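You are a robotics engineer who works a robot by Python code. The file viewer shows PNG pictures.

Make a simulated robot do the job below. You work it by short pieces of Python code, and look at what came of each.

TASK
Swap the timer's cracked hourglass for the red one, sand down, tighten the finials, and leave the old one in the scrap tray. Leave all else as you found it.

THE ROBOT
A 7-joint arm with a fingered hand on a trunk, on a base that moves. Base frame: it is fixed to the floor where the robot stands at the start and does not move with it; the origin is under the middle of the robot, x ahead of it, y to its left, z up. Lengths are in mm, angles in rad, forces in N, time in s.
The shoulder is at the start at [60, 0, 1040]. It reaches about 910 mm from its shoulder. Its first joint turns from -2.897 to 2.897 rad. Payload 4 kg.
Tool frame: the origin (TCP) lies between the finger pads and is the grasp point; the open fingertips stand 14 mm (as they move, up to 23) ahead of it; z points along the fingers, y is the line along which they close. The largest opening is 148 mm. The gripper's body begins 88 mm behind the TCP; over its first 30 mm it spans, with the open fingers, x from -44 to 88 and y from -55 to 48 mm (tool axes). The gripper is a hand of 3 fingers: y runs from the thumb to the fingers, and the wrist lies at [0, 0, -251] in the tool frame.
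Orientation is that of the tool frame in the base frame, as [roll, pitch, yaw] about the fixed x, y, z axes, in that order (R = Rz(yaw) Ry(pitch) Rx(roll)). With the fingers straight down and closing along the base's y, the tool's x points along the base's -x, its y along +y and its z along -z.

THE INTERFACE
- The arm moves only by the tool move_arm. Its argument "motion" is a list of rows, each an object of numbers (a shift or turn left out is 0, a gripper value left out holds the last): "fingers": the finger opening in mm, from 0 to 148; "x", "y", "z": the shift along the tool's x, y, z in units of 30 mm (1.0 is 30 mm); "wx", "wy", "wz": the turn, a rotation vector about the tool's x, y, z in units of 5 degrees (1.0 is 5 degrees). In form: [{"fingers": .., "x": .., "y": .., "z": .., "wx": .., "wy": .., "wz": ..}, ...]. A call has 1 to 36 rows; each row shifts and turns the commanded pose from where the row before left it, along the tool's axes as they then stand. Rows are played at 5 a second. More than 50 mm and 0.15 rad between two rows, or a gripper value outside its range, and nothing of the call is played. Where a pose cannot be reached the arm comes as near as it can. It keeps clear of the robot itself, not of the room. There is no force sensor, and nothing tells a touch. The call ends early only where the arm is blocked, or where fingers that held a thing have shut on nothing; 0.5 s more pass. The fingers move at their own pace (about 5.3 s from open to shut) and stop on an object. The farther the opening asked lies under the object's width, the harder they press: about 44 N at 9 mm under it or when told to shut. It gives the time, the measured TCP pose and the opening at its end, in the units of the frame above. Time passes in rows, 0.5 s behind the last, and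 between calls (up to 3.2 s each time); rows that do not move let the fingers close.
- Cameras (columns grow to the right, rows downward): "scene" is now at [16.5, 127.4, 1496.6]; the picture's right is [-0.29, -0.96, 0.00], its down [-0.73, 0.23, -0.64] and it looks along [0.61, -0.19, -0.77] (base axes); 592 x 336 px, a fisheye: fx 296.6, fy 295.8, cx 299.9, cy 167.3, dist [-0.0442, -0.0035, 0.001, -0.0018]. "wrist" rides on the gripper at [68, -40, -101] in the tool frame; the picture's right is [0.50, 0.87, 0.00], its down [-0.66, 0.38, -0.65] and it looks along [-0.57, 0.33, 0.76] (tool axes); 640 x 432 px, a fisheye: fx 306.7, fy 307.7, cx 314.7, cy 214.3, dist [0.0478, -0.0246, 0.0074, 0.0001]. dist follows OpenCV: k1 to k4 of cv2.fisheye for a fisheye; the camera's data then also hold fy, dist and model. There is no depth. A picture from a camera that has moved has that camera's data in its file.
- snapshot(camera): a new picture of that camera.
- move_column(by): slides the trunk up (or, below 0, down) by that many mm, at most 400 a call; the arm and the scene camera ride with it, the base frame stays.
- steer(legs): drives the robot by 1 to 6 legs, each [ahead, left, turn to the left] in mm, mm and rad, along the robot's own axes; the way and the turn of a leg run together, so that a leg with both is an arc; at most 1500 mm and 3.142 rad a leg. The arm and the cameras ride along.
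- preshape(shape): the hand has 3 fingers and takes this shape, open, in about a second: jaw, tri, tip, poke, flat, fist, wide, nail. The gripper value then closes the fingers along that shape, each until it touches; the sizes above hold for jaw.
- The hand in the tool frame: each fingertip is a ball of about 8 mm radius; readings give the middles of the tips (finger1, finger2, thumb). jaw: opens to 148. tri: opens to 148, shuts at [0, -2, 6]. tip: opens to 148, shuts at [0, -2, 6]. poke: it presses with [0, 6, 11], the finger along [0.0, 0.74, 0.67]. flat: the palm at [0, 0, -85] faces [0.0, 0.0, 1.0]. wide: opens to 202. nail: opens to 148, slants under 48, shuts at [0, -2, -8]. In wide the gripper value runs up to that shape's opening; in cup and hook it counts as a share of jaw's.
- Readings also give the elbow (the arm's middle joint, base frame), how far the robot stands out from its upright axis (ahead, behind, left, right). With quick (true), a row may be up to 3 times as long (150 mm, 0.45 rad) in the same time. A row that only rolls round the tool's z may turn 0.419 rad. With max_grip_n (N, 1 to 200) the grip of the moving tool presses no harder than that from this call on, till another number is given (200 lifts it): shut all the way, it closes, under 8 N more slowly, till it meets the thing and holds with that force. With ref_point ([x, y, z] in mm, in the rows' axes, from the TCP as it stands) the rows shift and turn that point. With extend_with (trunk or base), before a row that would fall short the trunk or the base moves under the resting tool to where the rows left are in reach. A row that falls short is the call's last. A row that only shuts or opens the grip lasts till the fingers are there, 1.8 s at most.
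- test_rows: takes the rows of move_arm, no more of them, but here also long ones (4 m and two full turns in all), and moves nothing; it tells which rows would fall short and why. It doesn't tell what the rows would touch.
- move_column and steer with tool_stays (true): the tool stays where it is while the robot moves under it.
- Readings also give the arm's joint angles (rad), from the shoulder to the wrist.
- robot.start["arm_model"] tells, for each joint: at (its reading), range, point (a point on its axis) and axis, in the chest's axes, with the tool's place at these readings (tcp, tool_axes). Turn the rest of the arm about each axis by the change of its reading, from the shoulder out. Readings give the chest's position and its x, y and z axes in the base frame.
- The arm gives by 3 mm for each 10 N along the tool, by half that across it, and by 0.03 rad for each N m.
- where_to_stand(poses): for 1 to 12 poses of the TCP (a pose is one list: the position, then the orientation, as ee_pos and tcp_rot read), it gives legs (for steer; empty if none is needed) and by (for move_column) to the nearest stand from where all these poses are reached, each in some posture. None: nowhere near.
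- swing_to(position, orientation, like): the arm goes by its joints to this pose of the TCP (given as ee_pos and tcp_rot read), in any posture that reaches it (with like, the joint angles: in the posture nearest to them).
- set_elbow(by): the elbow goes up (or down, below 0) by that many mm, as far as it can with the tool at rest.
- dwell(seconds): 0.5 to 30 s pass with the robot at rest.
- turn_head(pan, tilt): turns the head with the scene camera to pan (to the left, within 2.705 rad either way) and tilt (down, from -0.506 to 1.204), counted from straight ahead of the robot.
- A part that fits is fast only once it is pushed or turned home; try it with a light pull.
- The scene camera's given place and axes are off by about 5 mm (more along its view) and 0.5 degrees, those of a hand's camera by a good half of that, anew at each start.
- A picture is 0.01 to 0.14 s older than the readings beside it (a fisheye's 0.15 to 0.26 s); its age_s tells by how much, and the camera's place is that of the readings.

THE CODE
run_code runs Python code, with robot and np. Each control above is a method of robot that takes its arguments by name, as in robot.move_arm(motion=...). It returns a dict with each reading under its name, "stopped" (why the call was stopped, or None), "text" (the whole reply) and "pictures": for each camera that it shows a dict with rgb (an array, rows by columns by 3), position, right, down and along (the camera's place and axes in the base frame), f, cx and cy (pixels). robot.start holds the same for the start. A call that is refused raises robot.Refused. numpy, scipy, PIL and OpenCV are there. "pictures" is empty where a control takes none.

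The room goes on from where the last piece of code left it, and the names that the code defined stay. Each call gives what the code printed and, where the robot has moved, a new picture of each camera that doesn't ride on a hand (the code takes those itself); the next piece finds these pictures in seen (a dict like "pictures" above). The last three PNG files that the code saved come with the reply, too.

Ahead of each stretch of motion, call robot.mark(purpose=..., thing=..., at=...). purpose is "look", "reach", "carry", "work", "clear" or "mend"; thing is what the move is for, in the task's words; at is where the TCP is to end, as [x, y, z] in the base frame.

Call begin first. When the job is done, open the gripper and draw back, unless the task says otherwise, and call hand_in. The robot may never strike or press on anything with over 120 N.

Request:
begin()

```text
The code runs in /workdir/runs/start0.
clock: 0.0
ee_pos: [140.5, -287.0, 1095.7]
tcp_rot: [3.141, -0.001, -3.141]
width: 148.1
shape: jaw
fingertips: [[71.1, 41.1, 6.2], [-71.6, 41.0, 6.4], [0.7, -81.6, 6.8]]
joint angles: [-0.112, -0.506, -0.998, 1.967, -0.422, 1.477, -2.353]
elbow: [-83.1, -47.4, 1342.8]
trunk travel left (down, up): [-475.0, 115.0]
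robot x, y, heading: [0.8, 0.7, 0.002]
stands out: [261.0, 285.0, 318.0, 377.0]
chest position: [-0.9, -1.0, 1039.7]
chest axes: [[1.0, 0.0, 0.0001], [0.0, 1.0, 0.0], [-0.0001, 0.0, 1.0]]
head pan, tilt: [-0.298, 0.873]
at 0 s; pictures: scene
```

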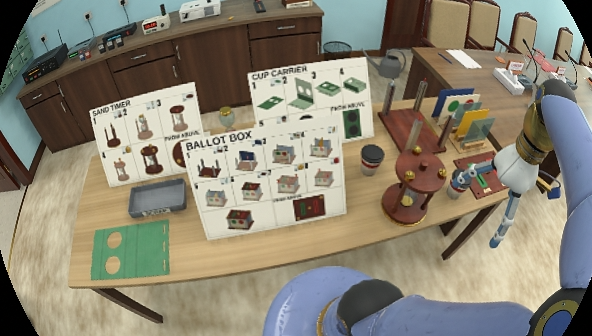

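```python
import cv2, json
from PIL import Image
print({k:v for k,v in robot.start.items() if k not in('pictures',)})
p=robot.start['pictures']['scene']
print({k:v for k,v in p.items() if k!='rgb'})
def save(p,name,box=None,s=3):
    im=Image.fromarray(p['rgb'])
    if box: im=im.crop(box)
    im=im.resize((int(im.width*s),int(im.height*s)),Image.BICUBIC)
    im.save(name)
save(p,'a.png',s=3)
save(p,'b.png',(350,60,530,240),6)
w=robot.snapshot(camera='wrist')
print(w['text'])
save(w['pictures']['wrist'],'c.png',s=2)
```

```text
{'stopped': None, 'text': 'clock: 0.0\nee_pos: [140.5, -287.0, 1095.7]\ntcp_rot: [3.141, -0.001, -3.141]\nwidth: 148.1\nshape: jaw\nfingertips: [[71.1, 41.1, 6.2], [-71.6, 41.0, 6.4], [0.7, -81.6, 6.8]]\njoint angles: [-0.112, -0.506, -0.998, 1.967, -0.422, 1.477, -2.353]\nelbow: [-83.1, -47.4, 1342.8]\ntrunk travel left (down, up): [-475.0, 115.0]\nrobot x, y, heading: [0.8, 0.7, 0.002]\nstands out: [261.0, 285.0, 318.0, 377.0]\nchest position: [-0.9, -1.0, 1039.7]\nchest axes: [[1.0, 0.0, 0.0001], [0.0, 1.0, 0.0], [-0.0001, 0.0, 1.0]]\nhead pan, tilt: [-0.298, 0.873]', 'clock': 0.0, 'ee_pos': [140.5, -287.0, 1095.7], 'tcp_rot': [3.141, -0.001, -3.141], 'width': 148.1, 'shape': 'jaw', 'fingertips': [[71.1, 41.1, 6.2], [-71.6, 41.0, 6.4], [0.7, -81.6, 6.8]], 'joint angles': [-0.112, -0.506, -0.998, 1.967, -0.422, 1.477, -2.353], 'elbow': [-83.1, -47.4, 1342.8], 'trunk travel left (down, up)': [-475.0, 115.0], 'robot x, y, heading': [0.8, 0.7, 0.002], 'stands out': [261.0, 285.0, 318.0, 377.0], 'chest position': [-0.9, -1.0, 1039.7], 'chest axes': [[1.0, 0.0, 0.0001], [0.0, 1.0, 0.0], [-0.0001, 0.0, 1.0]], 'head pan, tilt': [-0.298, 0.873], 'arm_model': {'at': [-0.1124, -0.50615, -0.99868, 1.96629, -0.42185, 1.47585, -2.35183], 'range': [[-2.86234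, 2.86234], [-1.46608, 2.05949], [-2.56563, 2.56563], [0.03491, 2.56563], [-2.86234, 2.86234], [-2.00713, 2.00713], [-3.00197, 3.00197]], 'point': [[60.1, 0.0, -161.7], [60.1, 0.0, 0.2], [11.4, -5.5, 88.5], [-81.4, -46.9, 304.2], [-16.6, -132.2, 327.5], [138.9, -286.4, 306.7], [138.9, -286.4, 236.7]], 'axis': [[-0.0001, 0.0, -1.0], [-0.1121, 0.9937, 0.0], [-0.4817, -0.0544, 0.8746], [0.67, 0.6205, 0.4076], [0.7068, -0.701, -0.0948], [0.7042, 0.71, 0.0], [-0.0001, 0.0001, -1.0]], 'slides': [False, False, False, False, False, False, False], 'tcp': [138.8, -286.4, 56.0], 'tool_axes': [[-1.0, 0.0002, 0.0001], [0.0002, 1.0, 0.0001], [-0.0001, 0.0001, -1.0]]}}
{'position': array([  16.5,  127.4, 1496.6]), 'right': array([-0.2941, -0.9558,  0.    ]), 'down': array([-0.732 ,  0.2252, -0.643 ]), 'along': array([ 0.6146, -0.1891, -0.7659]), 'f': 296.6, 'cx': 299.9, 'cy': 167.3, 'fy': 295.8, 'dist': array([-0.0442, -0.0035,  0.001 , -0.0018]), 'model': 'fisheye', 'age_s': 0.215}
taken
at 0 s; pictures: a.png, b.png, c.png
```

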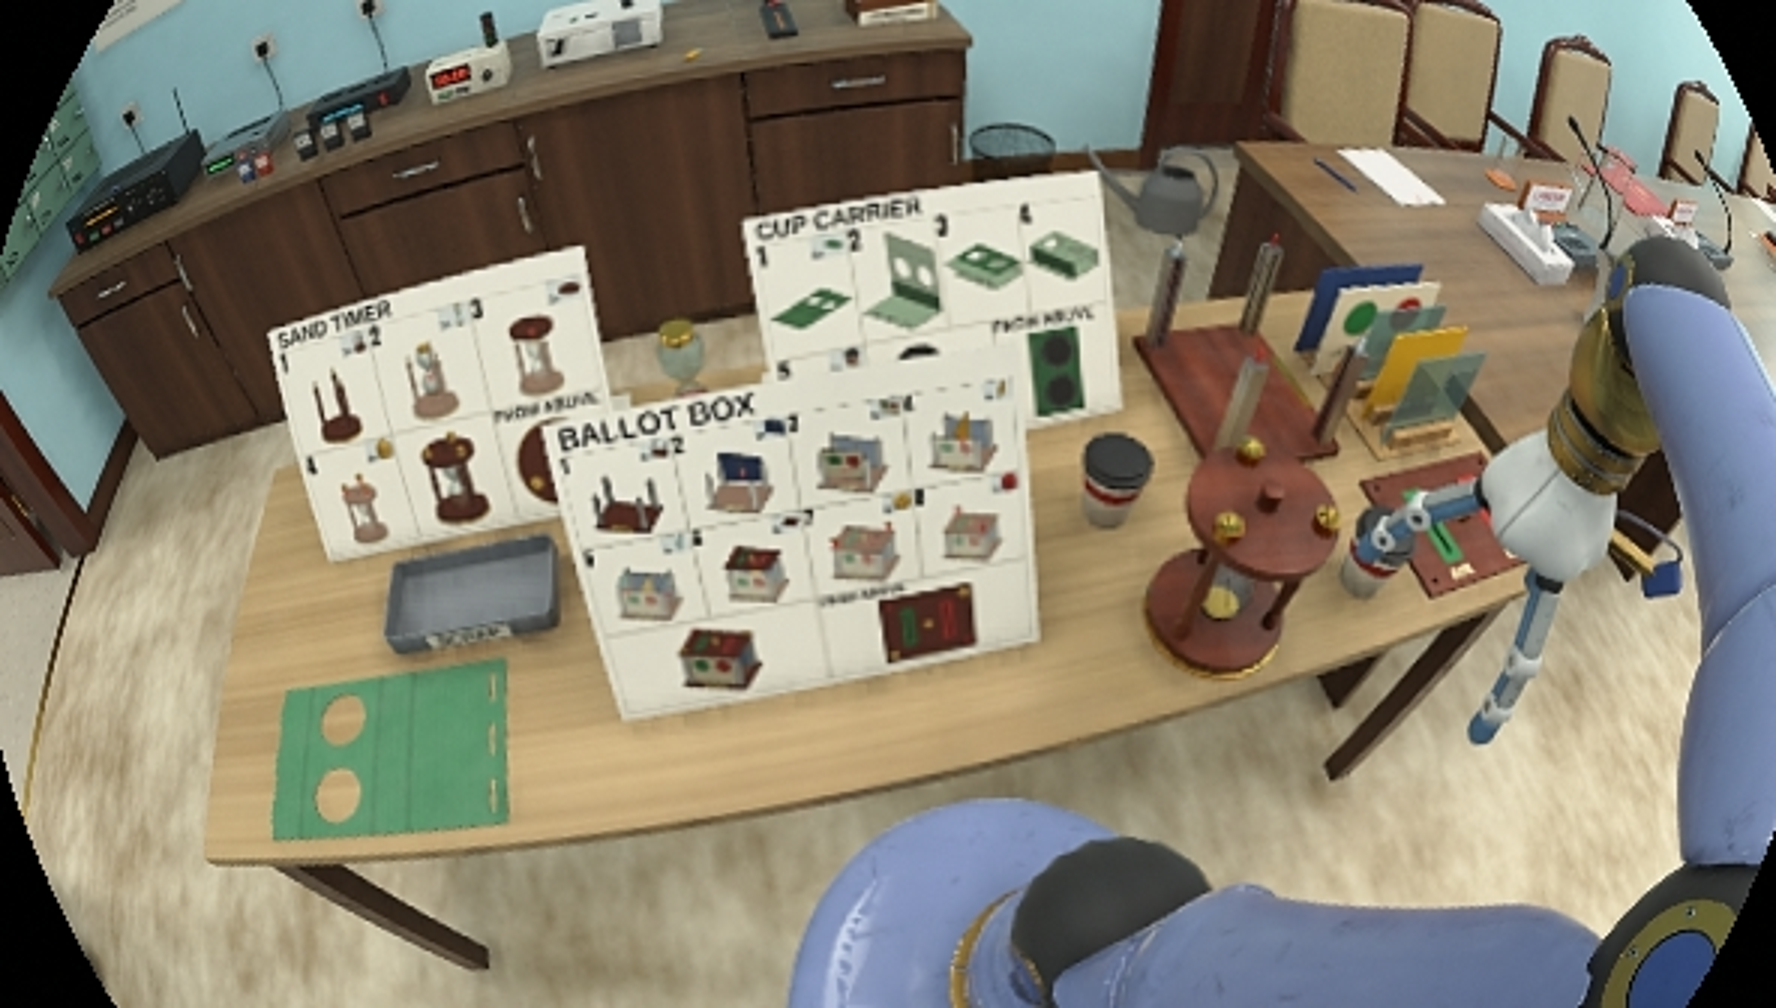

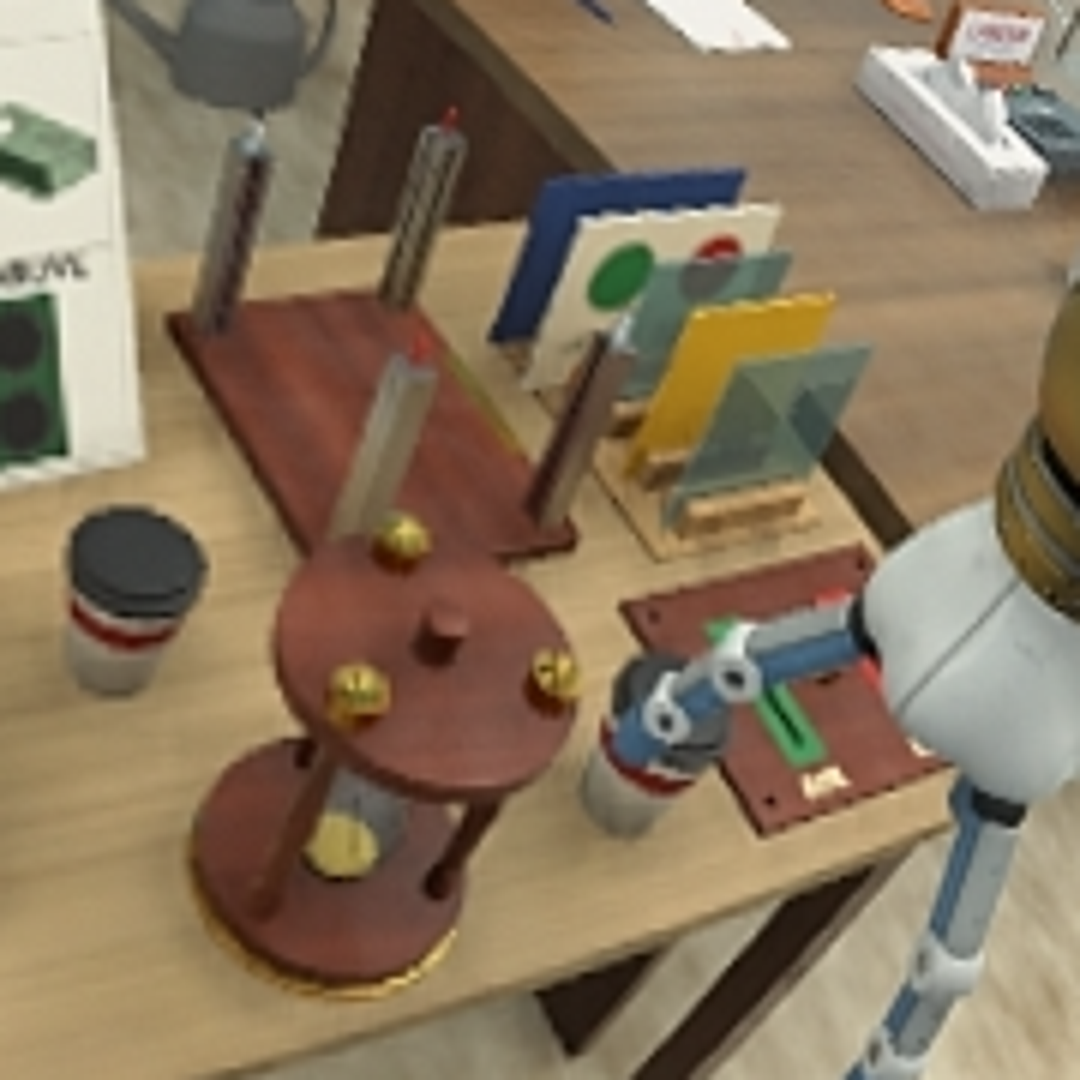

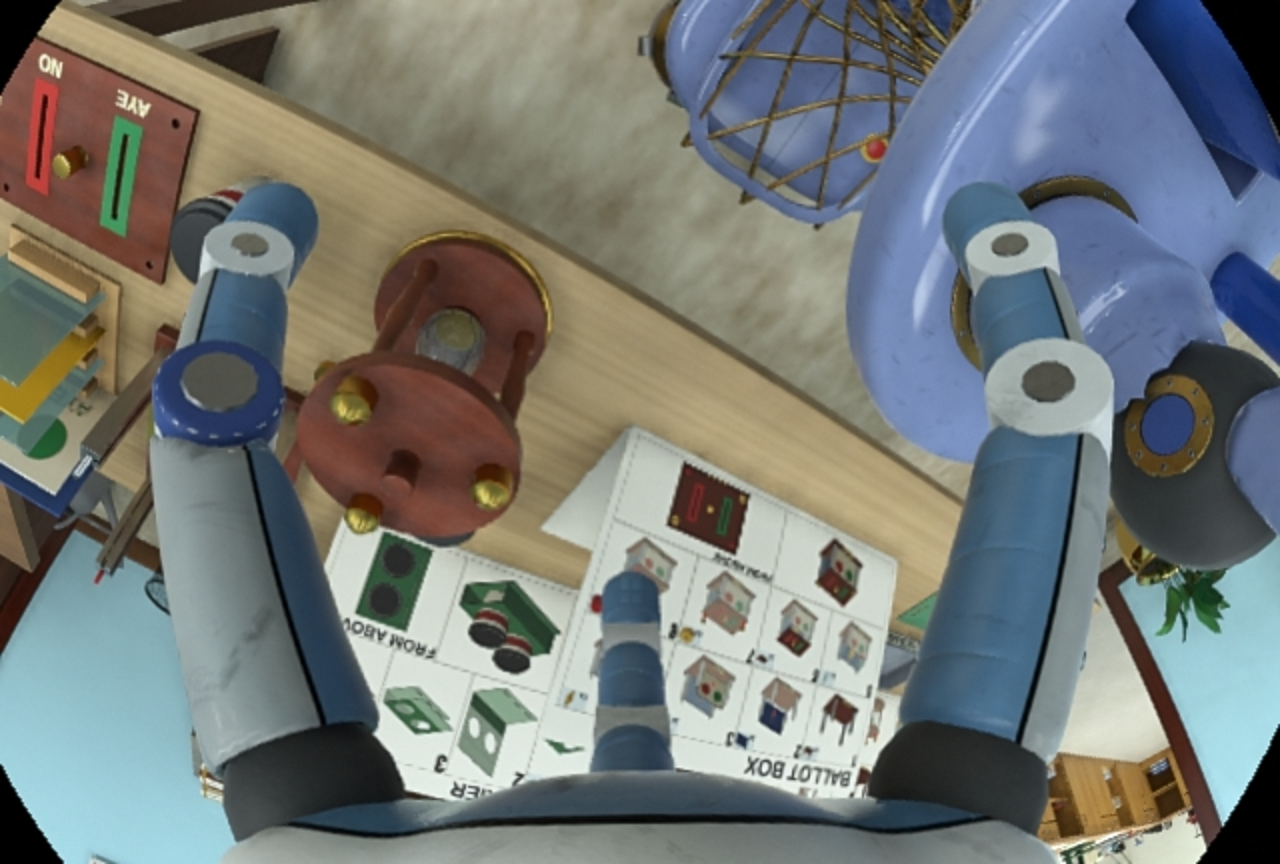

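```python
S0=robot.start['pictures']['scene']; W0=w['pictures']['wrist']
print({k:v for k,v in W0.items() if k!='rgb'})
def ray(p,u,v):
    x=(u-p['cx'])/p['f']; y=(v-p['cy'])/p['fy']
    td=np.hypot(x,y); k=p['dist']; t=td
    for i in range(20):
        f=t*(1+k[0]*t**2+k[1]*t**4+k[2]*t**6+k[3]*t**8)-td
        df=1+3*k[0]*t**2+5*k[1]*t**4+7*k[2]*t**6+9*k[3]*t**8
        t-=f/df
    s=np.sin(t)/max(td,1e-9)
    d=x*s*np.array(p['right'])+y*s*np.array(p['down'])+np.cos(t)*np.array(p['along'])
    return np.array(p['position'],float),d/np.linalg.norm(d)
def proj(p,X):
    X=np.atleast_2d(X)-np.array(p['position'])
    a=X@np.array(p['right']);b=X@np.array(p['down']);c=X@np.array(p['along'])
    r=np.hypot(a,b);t=np.arctan2(r,c);k=p['dist']
    td=t*(1+k[0]*t**2+k[1]*t**4+k[2]*t**6+k[3]*t**8)
    return np.c_[p['cx']+p['f']*td*a/np.maximum(r,1e-9),p['cy']+p['fy']*td*b/np.maximum(r,1e-9)]
def onz(p,u,v,z):
    o,d=ray(p,u,v); return o+d*(z-o[2])/d[2]
def tri(obs):
    A=np.zeros((3,3));b=np.zeros(3);rs=[ray(*o) for o in obs]
    for o,d in rs:
        M=np.eye(3)-np.outer(d,d);A+=M;b+=M@o
    X=np.linalg.solve(A,b)
    return X,[round(float(np.linalg.norm(np.cross(X-o,d))),1) for o,d in rs]
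np.set_printoptions(precision=3,suppress=True)
def cb(u,v,box,s): return (box[0]+(u+.5)/s-.5, box[1]+(v+.5)/s-.5)
B=(350,60,530,240)
for n,a,b in [('finial near-left',(358,690),(492,491)),('finial near-right',(556,673),(351,405)),('finial far',(402,537),(362,517)),('knob',(445,620),(398,479)),('sand',(341,846),(456,328)),('lid hole',(769,800),(175,124)),('lid hole2',(655,614),(149,265))]:
    print(n,tri([(S0,*cb(*a,B,6)),(W0,*cb(*b,(0,0),2))]))
print(tri([(S0,*cb(1040,640,(0,0),3)),(W0,*cb(634,427,(0,0),2))]))
print(tri([(S0,*cb(623,719,(0,0),3)),(W0,*cb(896,559,(0,0),2))]))
save(S0,'a.png',(80,70,260,200),8)
save(W0,'b.png',(120,90,320,290),5)
```

```text
{'position': array([  70.3, -325.7, 1196.7]), 'right': array([-5.012e-01,  8.653e-01, -8.000e-04]), 'down': array([0.654 , 0.3794, 0.6545]), 'along': array([ 0.5666,  0.3276, -0.7561]), 'f': 306.7, 'cx': 314.7, 'cy': 214.3, 'fy': 307.7, 'dist': array([ 0.0478, -0.0246,  0.0074,  0.0001]), 'model': 'fisheye', 'age_s': 0.189}
finial near-left (array([ 354.009, -263.779,  940.601]), [4.0, 4.0])
finial near-right (array([ 333.065, -362.908,  939.4  ]), [4.4, 4.4])
finial far (array([ 427.774, -334.008,  939.811]), [3.4, 3.4])
knob (array([ 372.34 , -321.055,  944.824]), [4.9, 4.9])
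sand (array([ 369.663, -321.729,  772.578]), [3.9, 3.9])
lid hole (array([ 312.365, -620.685,  749.671]), [4.5, 4.5])
lid hole2 (array([ 460.455, -631.102,  750.746]), [4.2, 4.2])
(array([ 399.714, -132.791,  756.159]), [2.9, 2.9])
(array([430.406, 277.494, 748.84 ]), [4.6, 4.6])
at 0 s; pictures: a.png, b.png
```

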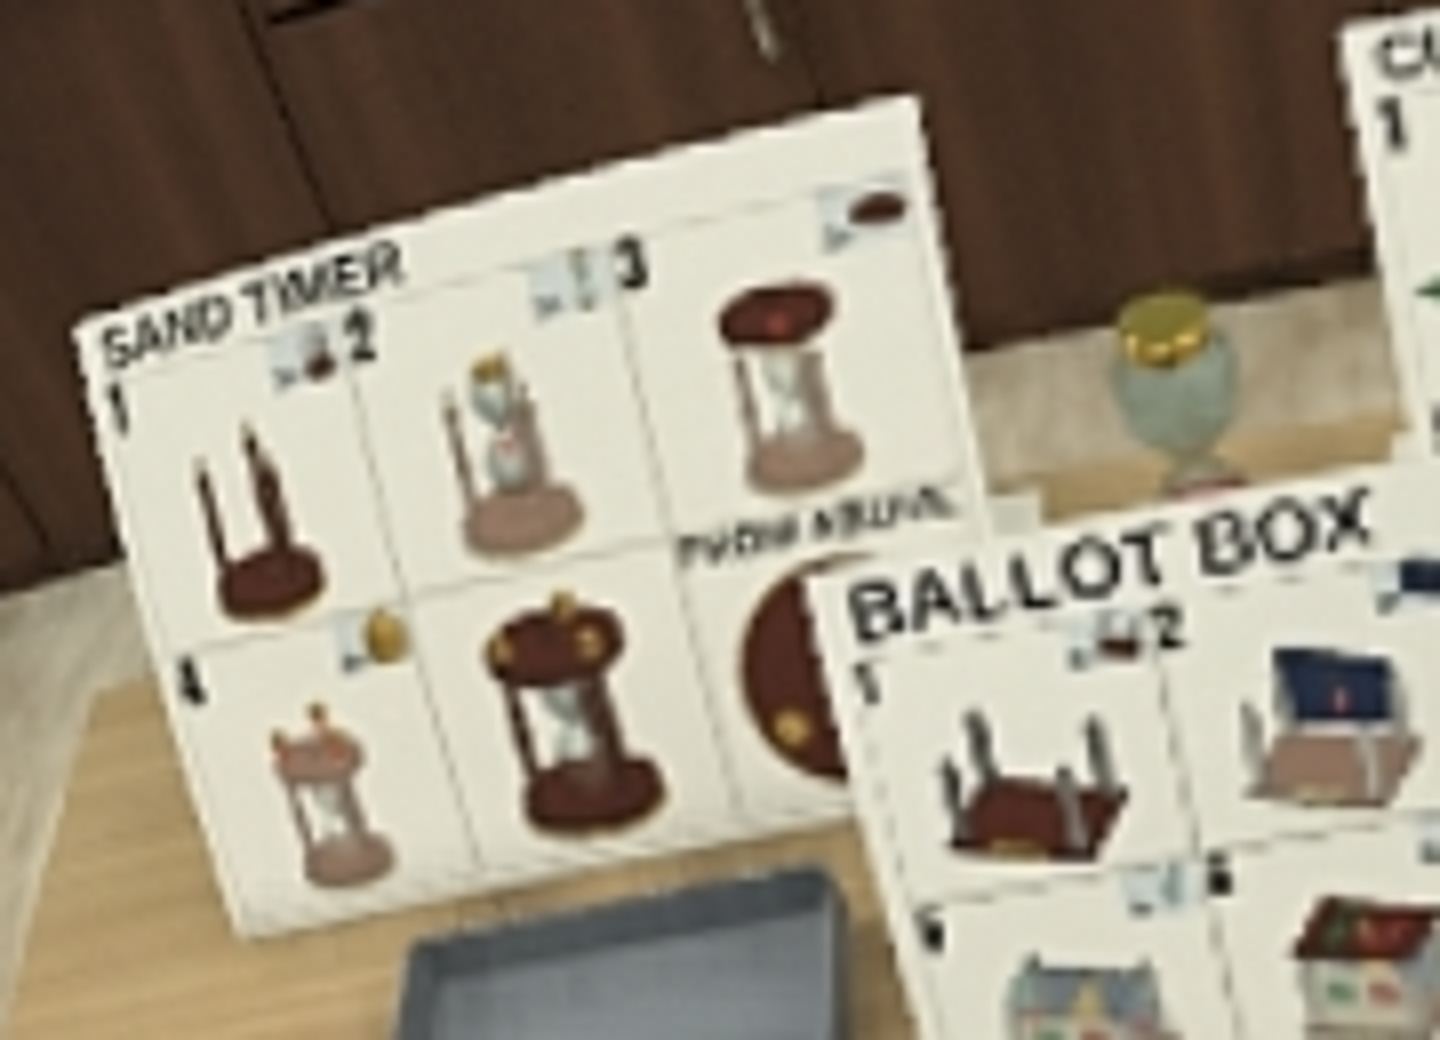

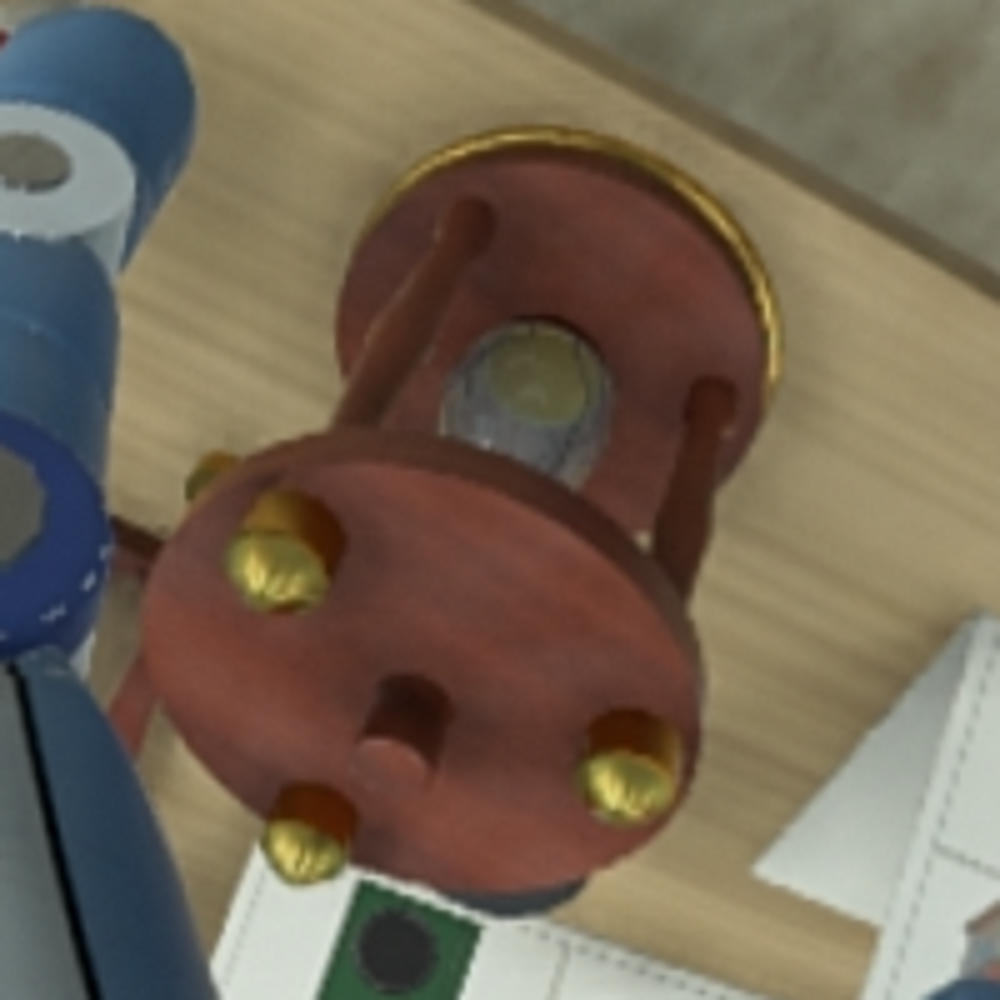

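```python
def ortho(p,z,xr,yr,res=1.0,name=None,grid=50):
    xs=np.arange(xr[1],xr[0],-res); ys=np.arange(yr[1],yr[0],-res)
    Y,X=np.meshgrid(ys,xs)
    uv=proj(p,np.c_[X.ravel(),Y.ravel(),np.full(X.size,z)]).astype(np.float32)
    im=cv2.remap(p['rgb'],uv[:,0].reshape(X.shape),uv[:,1].reshape(X.shape),cv2.INTER_CUBIC)
    im=np.ascontiguousarray(im)
    if grid:
        ov=im.copy()
        for x in np.arange(np.ceil(xr[0]/grid)*grid,xr[1],grid):
            r=int(round((xr[1]-x)/res)); cv2.line(ov,(0,r),(im.shape[1],r),(0,255,255),1)
        for y in np.arange(np.ceil(yr[0]/grid)*grid,yr[1],grid):
            c=int(round((yr[1]-y)/res)); cv2.line(ov,(c,0),(c,im.shape[0]),(0,255,255),1)
        im=cv2.addWeighted(ov,.3,im,.7,0)
        for x in np.arange(np.ceil(xr[0]/grid)*grid,xr[1],grid):
            cv2.putText(im,str(int(x)),(2,int((xr[1]-x)/res)),0,.4,(255,255,0),1)
        for y in np.arange(np.ceil(yr[0]/grid)*grid,yr[1],grid):
            cv2.putText(im,str(int(y)),(int((yr[1]-y)/res),12),0,.4,(255,255,0),1)
    if name: Image.fromarray(im).save(name)
    return im
ortho(S0,745,(200,1000),(-850,750),1.0,'a.png')
ortho(W0,745,(150,750),(-800,100),0.7,'b.png')
f3=lambda u,v:cb(u,v,(0,0),3)
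print('ballot top right',tri([(S0,*f3(1024,335)),(W0,*cb(545,770,(0,0),2))]))
for z in (950,1000,1050): print(z,onz(S0,*f3(1024,335),z),onz(S0,*f3(542,424),z))
for z in (880,900,920): print('red top',onz(S0,*cb(1162,317,(80,70),8),z))
for z in (745,775): print([onz(S0,*f3(*q),z) for q in [(395,563),(553,535),(558,615),(387,645)]])
```

```text
ballot top right (array([ 528.491, -136.73 , 1039.215]), [2.1, 2.1])
950 [ 625.104 -185.997  950.   ] [645.657 283.969 950.   ]
1000 [ 569.433 -157.329 1000.   ] [ 588.105  269.647 1000.   ]
1050 [ 513.761 -128.661 1050.   ] [ 530.554  255.325 1050.   ]
red top [834.638 143.636 880.   ]
red top [808.101 143.11  900.   ]
red top [781.563 142.583 920.   ]
[array([706.992, 543.712, 745.   ]), array([690.137, 333.274, 745.   ]), array([577.861, 333.898, 745.   ]), array([589.92 , 548.074, 745.   ])]
[array([679.431, 527.095, 775.   ]), array([663.249, 325.056, 775.   ]), array([555.455, 325.656, 775.   ]), array([567.032, 531.283, 775.   ])]
at 0 s; pictures: a.png, b.png
```

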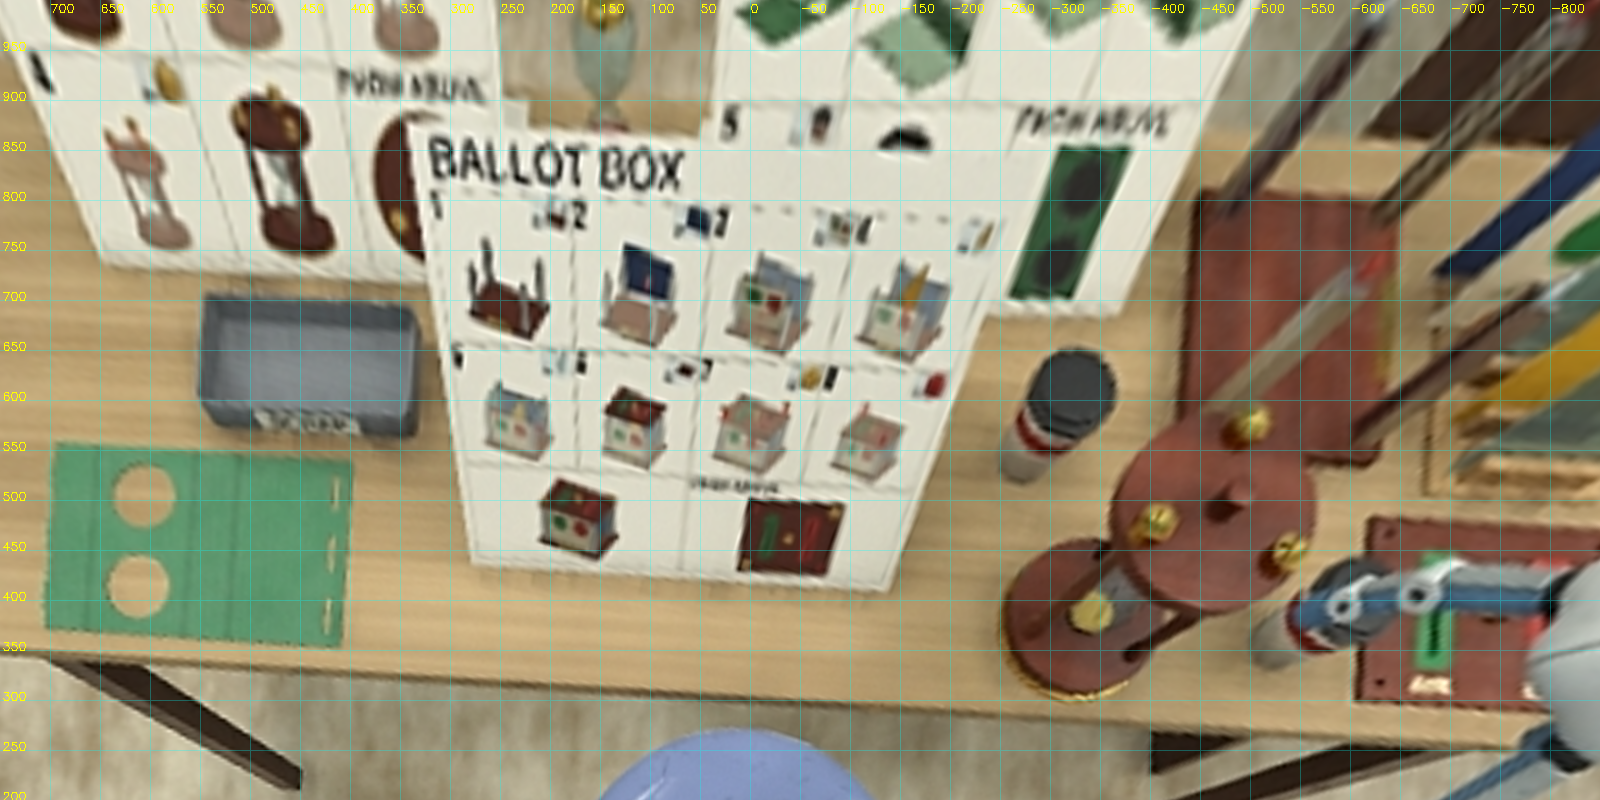

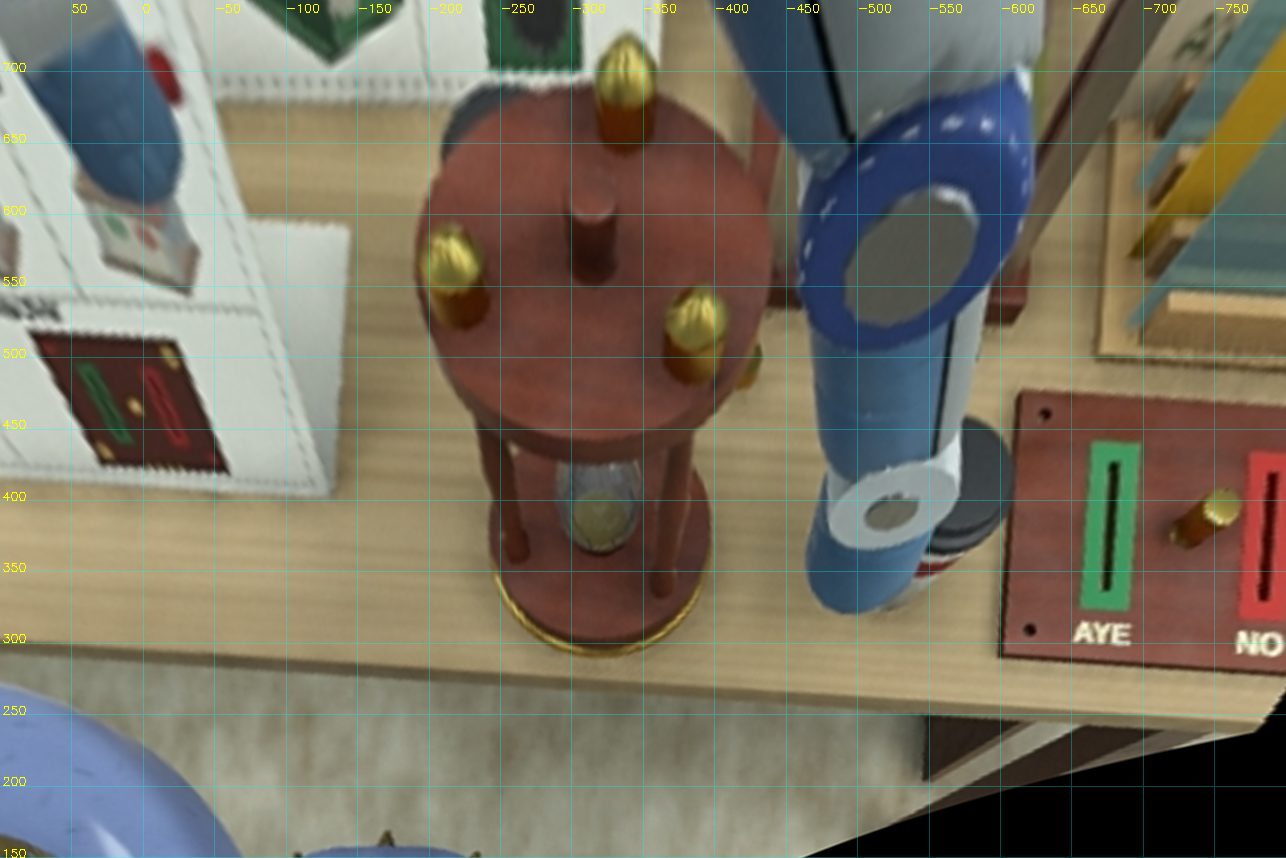

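```python
from scipy.spatial.transform import Rotation as Rot, Slerp
from scipy.optimize import least_squares
AM=robot.start['arm_model']
def fk(q,chest=(0,0,1040),cax=np.eye(3)):
    R=np.eye(3);t=np.zeros(3);pts=[]
    for i in range(7):
        p0=np.array(AM['point'][i]);a=np.array(AM['axis'][i]);a=a/np.linalg.norm(a)
        pts.append(R@p0+t)
        Ri=Rot.from_rotvec(a*(q[i]-AM['at'][i])).as_matrix()
        t=R@(p0-Ri@p0)+t;R=R@Ri
    C=np.array(cax).T
    return C@(R@np.array(AM['tcp'])+t)+chest, C@R@np.array(AM['tool_axes']).T, np.array(pts)@C.T+chest
print(fk(robot.start['joint angles']))
print(fk(np.zeros(7)))
for q4 in (0.035,.1,.2,.3,.5,.8,1.0): 
    P=fk([0,0,0,q4,0,0,0])[2]; print(q4,np.linalg.norm(P[5]-P[1]))
def Rdown(yaw): return Rot.from_euler('z',yaw).as_matrix()@np.diag([-1.,1,-1])
def rpy(R): return Rot.from_matrix(R).as_euler('xyz').tolist()
for pos in ([810,143,885],[615,430,900],[371,-321,935]):
    print(pos,robot.where_to_stand(poses=[pos+rpy(Rdown(0))])['text'])
print(robot.where_to_stand(poses=[p_+rpy(Rdown(0)) for p_ in ([810,143,885],[615,430,900],[371,-321,935])])['text'])
for z in (700,750,800,850):
    print(z,[onz(S0,*f3(*q),z).round() for q in [(795,960),(860,845),(1000,798),(1110,833)]],[onz(W0,*cb(*q,(0,0),2),z).round() for q in [(900,105),(850,280),(870,400),(950,460)]])
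```

```text
(array([ 138.591, -286.007, 1095.879]), array([[-1.   , -0.001, -0.002],
       [-0.001,  1.   ,  0.001],
       [ 0.002,  0.001, -1.   ]]), array([[  60.1  ,    0.   ,  878.3  ],
       [  60.1  ,    0.   , 1040.2  ],
       [  11.411,   -5.479, 1128.507],
       [ -81.357,  -46.823, 1344.232],
       [ -16.503, -132.094, 1367.485],
       [ 139.06 , -286.216, 1346.579],
       [ 138.957, -286.158, 1276.579]]))
(array([  60.195,    0.072, 1950.872]), array([[ 0., -1.,  0.],
       [ 1.,  0., -0.],
       [ 0.,  0.,  1.]]), array([[  60.1  ,    0.   ,  878.3  ],
       [  60.1  ,    0.002, 1040.2  ],
       [  60.045,   -0.003, 1141.189],
       [  96.632,    0.042, 1376.803],
       [  60.186,    0.022, 1480.193],
       [  60.141,    0.018, 1700.172],
       [  60.144,    0.01 , 1770.172]]))
0.035 661.1487853257886
0.1 662.7971401872117
0.2 663.96633120742
0.3 663.4766043468271
0.5 657.529447340595
0.8 636.3319362726598
1.0 614.2219241187147
[810, 143, 885] legs: [[225.0, 75.0, 0.0]]
by: 100.0
[615, 430, 900] legs: [[150.0, 150.0, 0.0]]
by: 0.0
[371, -321, 935] legs: []
by: 0.0
legs: [[225.0, 75.0, 0.0]]
by: 0.0
700 [array([178., 175., 700.]), array([271.,  88., 700.]), array([278., -52., 700.]), array([ 207., -138.,  700.])] [array([ 31., -95., 700.]), array([182., -25., 700.]), array([277.,  92., 700.]), array([289., 253., 700.])]
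750 [array([168., 172., 750.]), array([255.,  91., 750.]), array([261., -40., 750.]), array([ 195., -122.,  750.])] [array([  35., -118.,  750.]), array([171., -56., 750.]), array([256.,  50., 750.]), array([267., 195., 750.])]
800 [array([158., 169., 800.]), array([239.,  93., 800.]), array([245., -29., 800.]), array([ 183., -105.,  800.])] [array([  39., -141.,  800.]), array([160., -86., 800.]), array([236.,   8., 800.]), array([245., 136., 800.])]
850 [array([148., 166., 850.]), array([223.,  96., 850.]), array([228., -18., 850.]), array([171., -88., 850.])] [array([  43., -164.,  850.]), array([ 149., -116.,  850.]), array([215., -34., 850.]), array([223.,  78., 850.])]
at 0 s; pictures: scene
```

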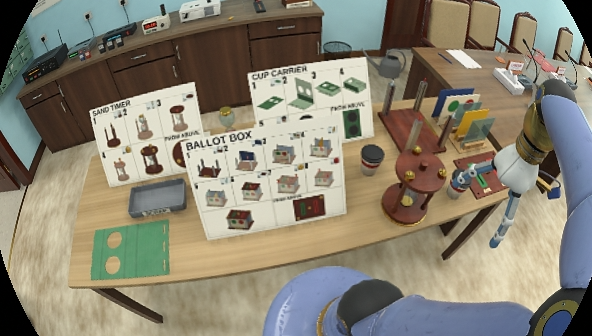

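```python
robot.mark(purpose='look',thing='red hourglass behind the card',at=[140,-287,1096])
st=robot.move_column(by=110,tool_stays=True)
print(st['text'])
S1=robot.snapshot(camera='scene')['pictures']['scene'];W1=robot.snapshot(camera='wrist')['pictures']['wrist']
save(S1,'a.png',s=3);save(S1,'b.png',(160,90,300,190),9);save(W1,'c.png',s=2)
print(S1['position'],W1['position'])
```

```text
clock: 2.2
ee_pos: [138.1, -286.1, 1094.9]
tcp_rot: [3.141, -0.001, -3.141]
width: 148.1
shape: jaw
fingertips: [[71.1, 41.1, 6.2], [-71.6, 41.0, 6.4], [0.7, -81.6, 6.8]]
joint angles: [-0.206, -0.463, -1.234, 2.232, -0.485, 1.122, -2.339]
elbow: [-69.8, -63.7, 1454.2]
trunk travel left (down, up): [-585.0, 5.0]
robot x, y, heading: [0.8, 0.7, 0.002]
stands out: [261.0, 285.0, 318.0, 377.0]
chest position: [-0.7, 0.4, 1150.9]
chest axes: [[1.0, 0.0, 0.0001], [0.0, 1.0, 0.0], [-0.0001, 0.0, 1.0]]
head pan, tilt: [-0.298, 0.873]
[  16.5  127.4 1606.8] [  70.7 -326.  1197.6]
at 2 s; pictures: scene, a.png, b.png, c.png
```

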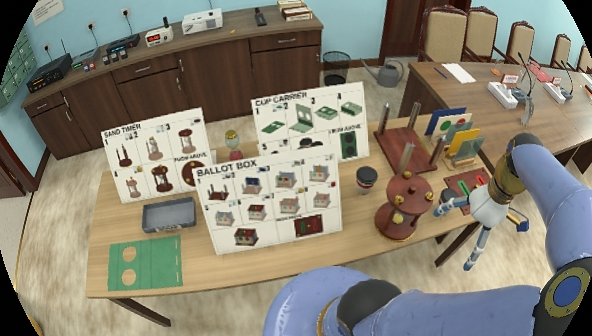

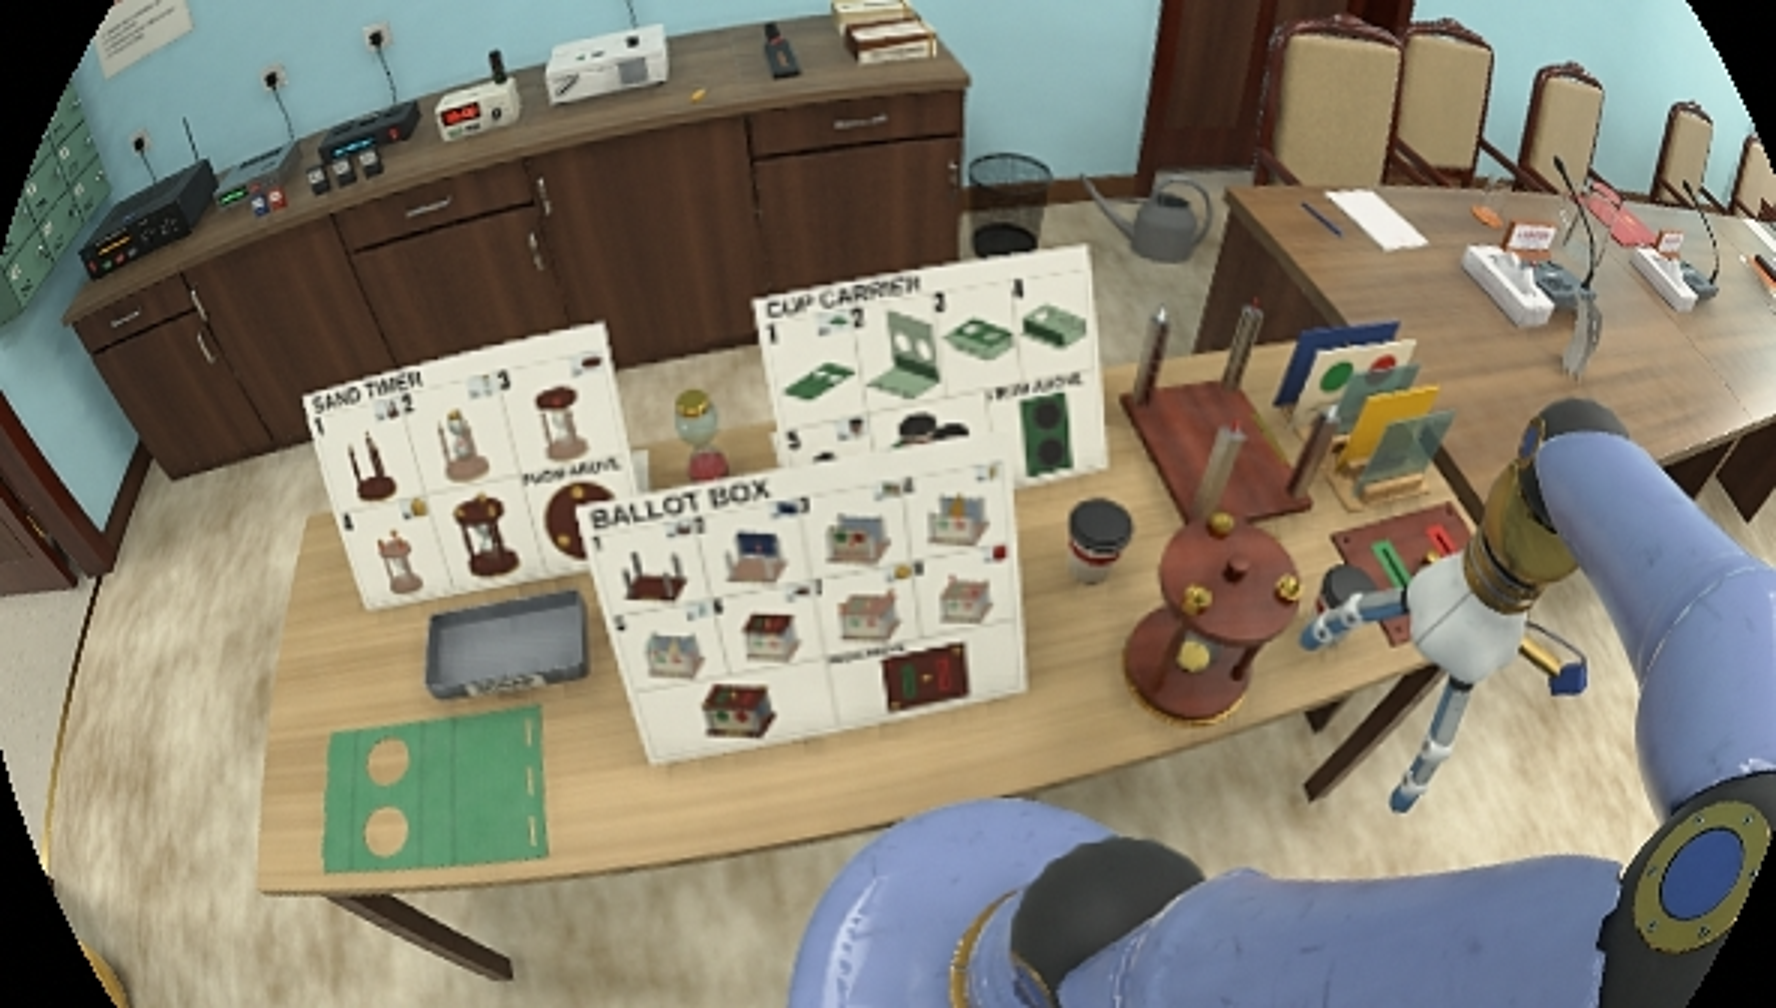

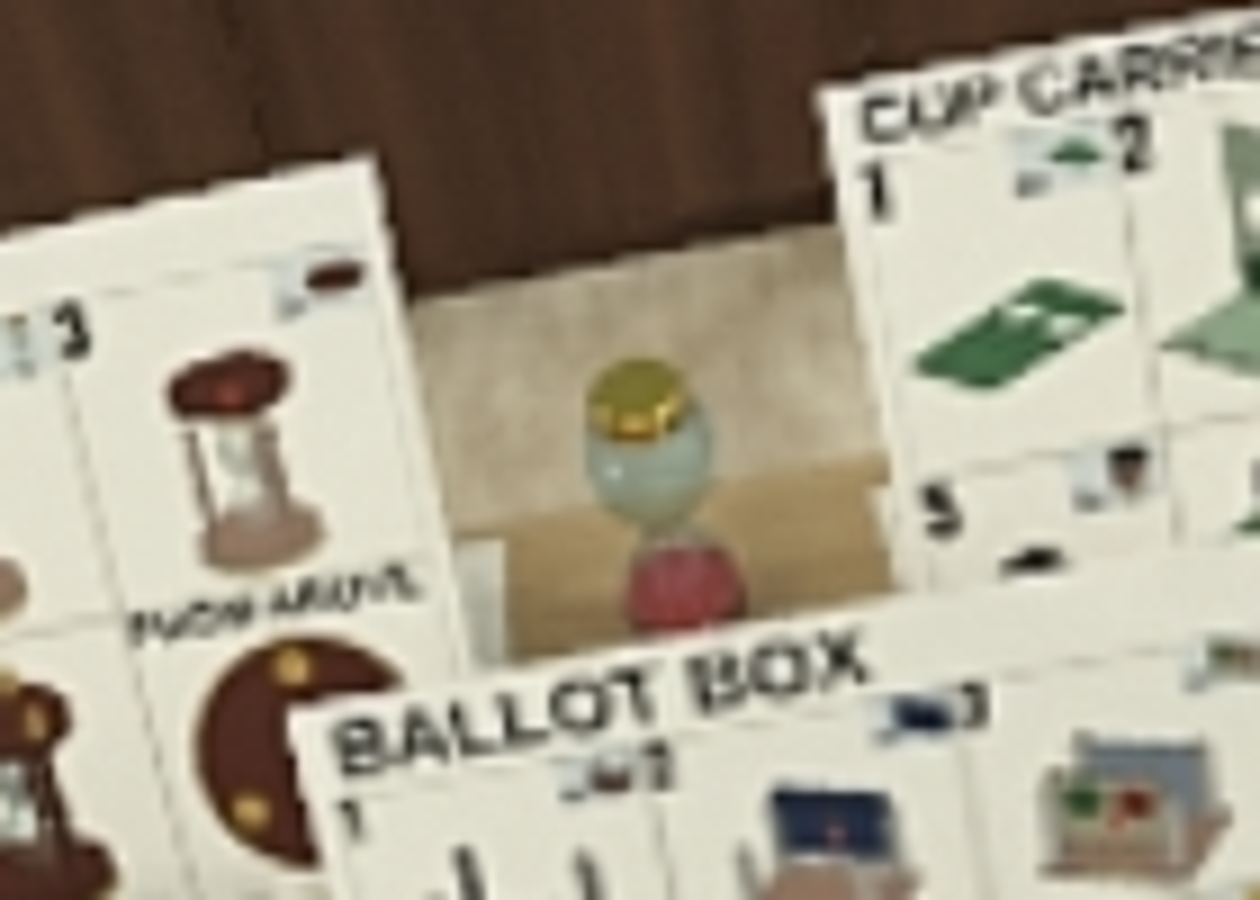

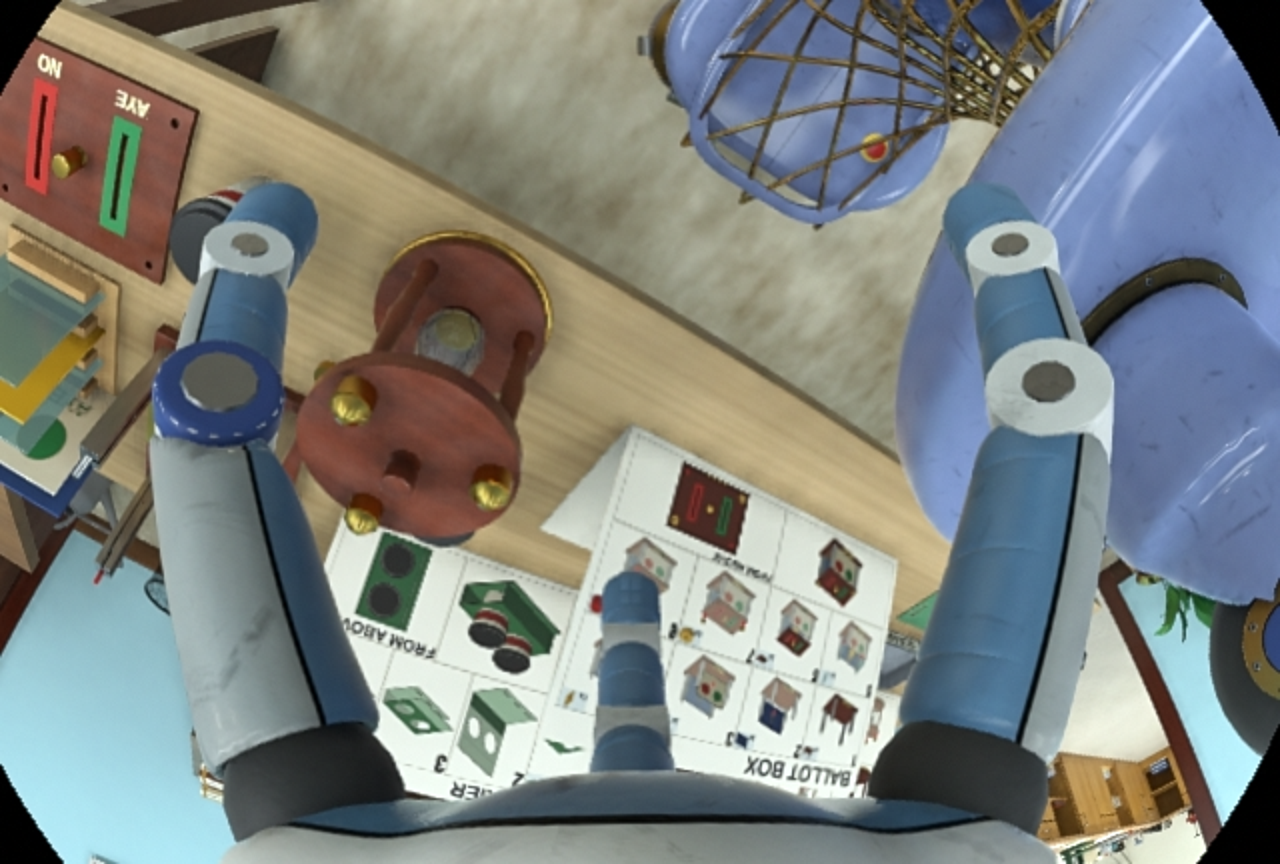

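```python
LOG=[]
def meas(s): 
    return fk(s['joint angles'],np.array(s['chest position']),np.array(s['chest axes']))[:2]
def camR(p): return np.c_[p['right'],p['down'],p['along']]
a_=np.radians(40.87)
r_=np.array([.5,.8660,0]);al_=np.array([-np.sin(a_)*.8660,np.sin(a_)*.5,np.cos(a_)])
RTC=np.c_[r_,np.cross(al_,r_),al_];PTC=np.array([68.4,-39.5,-101.])
def toolpose(p):
    R=Rot.from_matrix(camR(p)@RTC.T).as_matrix(); return np.array(p['position'])-R@PTC,R
def yawof(R): return np.arctan2(-R[0,1],R[1,1])
def wsnap(): return robot.snapshot(camera='wrist')['pictures']['wrist']
def ssnap(): return robot.snapshot(camera='scene')['pictures']['scene']
print(toolpose(W0),toolpose(W1))
CMD={'p':np.array([138.9,-286.4,1096.2]),'R':Rdown(0),'yaw':0.,'f':148.}
def torows(P,Rs,F):
    p,R=CMD['p'],CMD['R'];rows=[]
    for p2,R2,f in zip(P,Rs,F):
        d=R.T@(p2-p)/30;wv=np.degrees(Rot.from_matrix(R.T@R2).as_rotvec())/5
        r=dict(x=d[0],y=d[1],z=d[2],wx=wv[0],wy=wv[1],wz=wv[2])
        if f is not None: r['fingers']=f
        rows.append({k:float(v) for k,v in r.items()});p,R=p2,R2
    return rows
def play(P,Y,F=None,test=False,**kw):
    global st
    P=[np.array(p,float) for p in P]
    if F is None or np.isscalar(F): F=[F]*len(P)
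    Rs=[Rdown(y) for y in Y];rows=torows(P,Rs,F)
    if test: print(robot.test_rows(motion=rows)['text']);return
    st=robot.move_arm(motion=rows,**kw)
    CMD.update(p=P[-1],R=Rs[-1],yaw=Y[-1])
    for f in F:
        if f is not None: CMD['f']=f
    W=wsnap();p,R=toolpose(W)
    e=Rot.from_matrix(R@CMD['R'].T).as_rotvec()
    print('t',st['clock'],'stop',st['stopped'],'cmd',CMD['p'].round(1),round(CMD['yaw'],3),'err',(p-CMD['p']).round(1),e.round(4),'w',st['width'],'q',st['joint angles'])
    LOG.append((dict(CMD),{k:v for k,v in st.items() if k!='pictures'},W))
    return W
def line(p,yaw=None,n=None,step=45,p0=None,y0=None):
    p0=CMD['p'] if p0 is None else np.array(p0,float);y0=CMD['yaw'] if y0 is None else y0
    p=np.array(p,float);yaw=y0 if yaw is None else yaw
    if n is None: n=max(1,int(np.ceil(np.linalg.norm(p-p0)/step)),int(np.ceil(abs(yaw-y0)/.147)))
    t=np.arange(1,n+1)/n
    return [p0+(p-p0)*a for a in t],[y0+(yaw-y0)*a for a in t]
play(*line([354,-264,1010],-5.0),test=True)
robot.mark(purpose='reach',thing='first finial',at=[354,-264,935])
W2=play(*line([260,-280,1070],-1.75),110)
print(st['text'])
W3=play(*line([335,-270,1040],-3.4),80)
save(W2,'a.png',s=2);save(W3,'b.png',s=2)
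```

```text
(array([ 138.699, -286.16 , 1095.715]), array([[-1.   , -0.001,  0.001],
       [-0.001,  1.   , -0.001],
       [-0.001, -0.001, -1.   ]])) (array([ 139.053, -286.425, 1096.598]), array([[-1.   , -0.001, -0.   ],
       [-0.001,  1.   ,  0.   ],
       [ 0.   ,  0.   , -1.   ]]))
every row is in reach
fingertips at the last pose, as now bent (base frame): [[294.0, -321.0, 1003.0], [335.0, -185.0, 1003.0], [432.0, -288.0, 1003.0]]
t 5.0 stop None cmd [ 260. -280. 1070.] -1.75 err [0.8 0.1 0.2] [-0.006 -0.001 -0.004] w 105.4 q [-0.25, 0.239, -1.325, 2.133, 0.281, 0.965, -1.047]
clock: 5.0
ee_pos: [261.2, -280.0, 1069.9]
tcp_rot: [3.139, 0.005, 1.388]
width: 105.4
shape: jaw
fingertips: [[53.9, 30.3, 5.9], [-54.0, 31.0, 6.0], [-0.5, -62.7, 6.2]]
joint angles: [-0.25, 0.239, -1.325, 2.133, 0.281, 0.965, -1.047]
elbow: [151.7, -14.3, 1474.6]
joints allow a turn about the tool's z of: [4.887, -2.094]
trunk travel left (down, up): [-585.0, 5.0]
robot x, y, heading: [0.8, 0.7, 0.002]
stands out: [320.0, 285.0, 319.0, 361.0]
chest position: [0.6, 0.4, 1150.4]
chest axes: [[1.0, 0.0, -0.0003], [0.0, 1.0, -0.0001], [0.0003, 0.0001, 1.0]]
head pan, tilt: [-0.298, 0.873]
t 7.9 stop None cmd [ 335. -270. 1040.] -3.4 err [-0.1 -0.  -0.3] [-0.     0.003 -0.004] w 79.5 q [-0.307, 0.747, -1.464, 2.028, 0.82, 1.171, 0.319]
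at 8 s; pictures: scene, a.png, b.png
```

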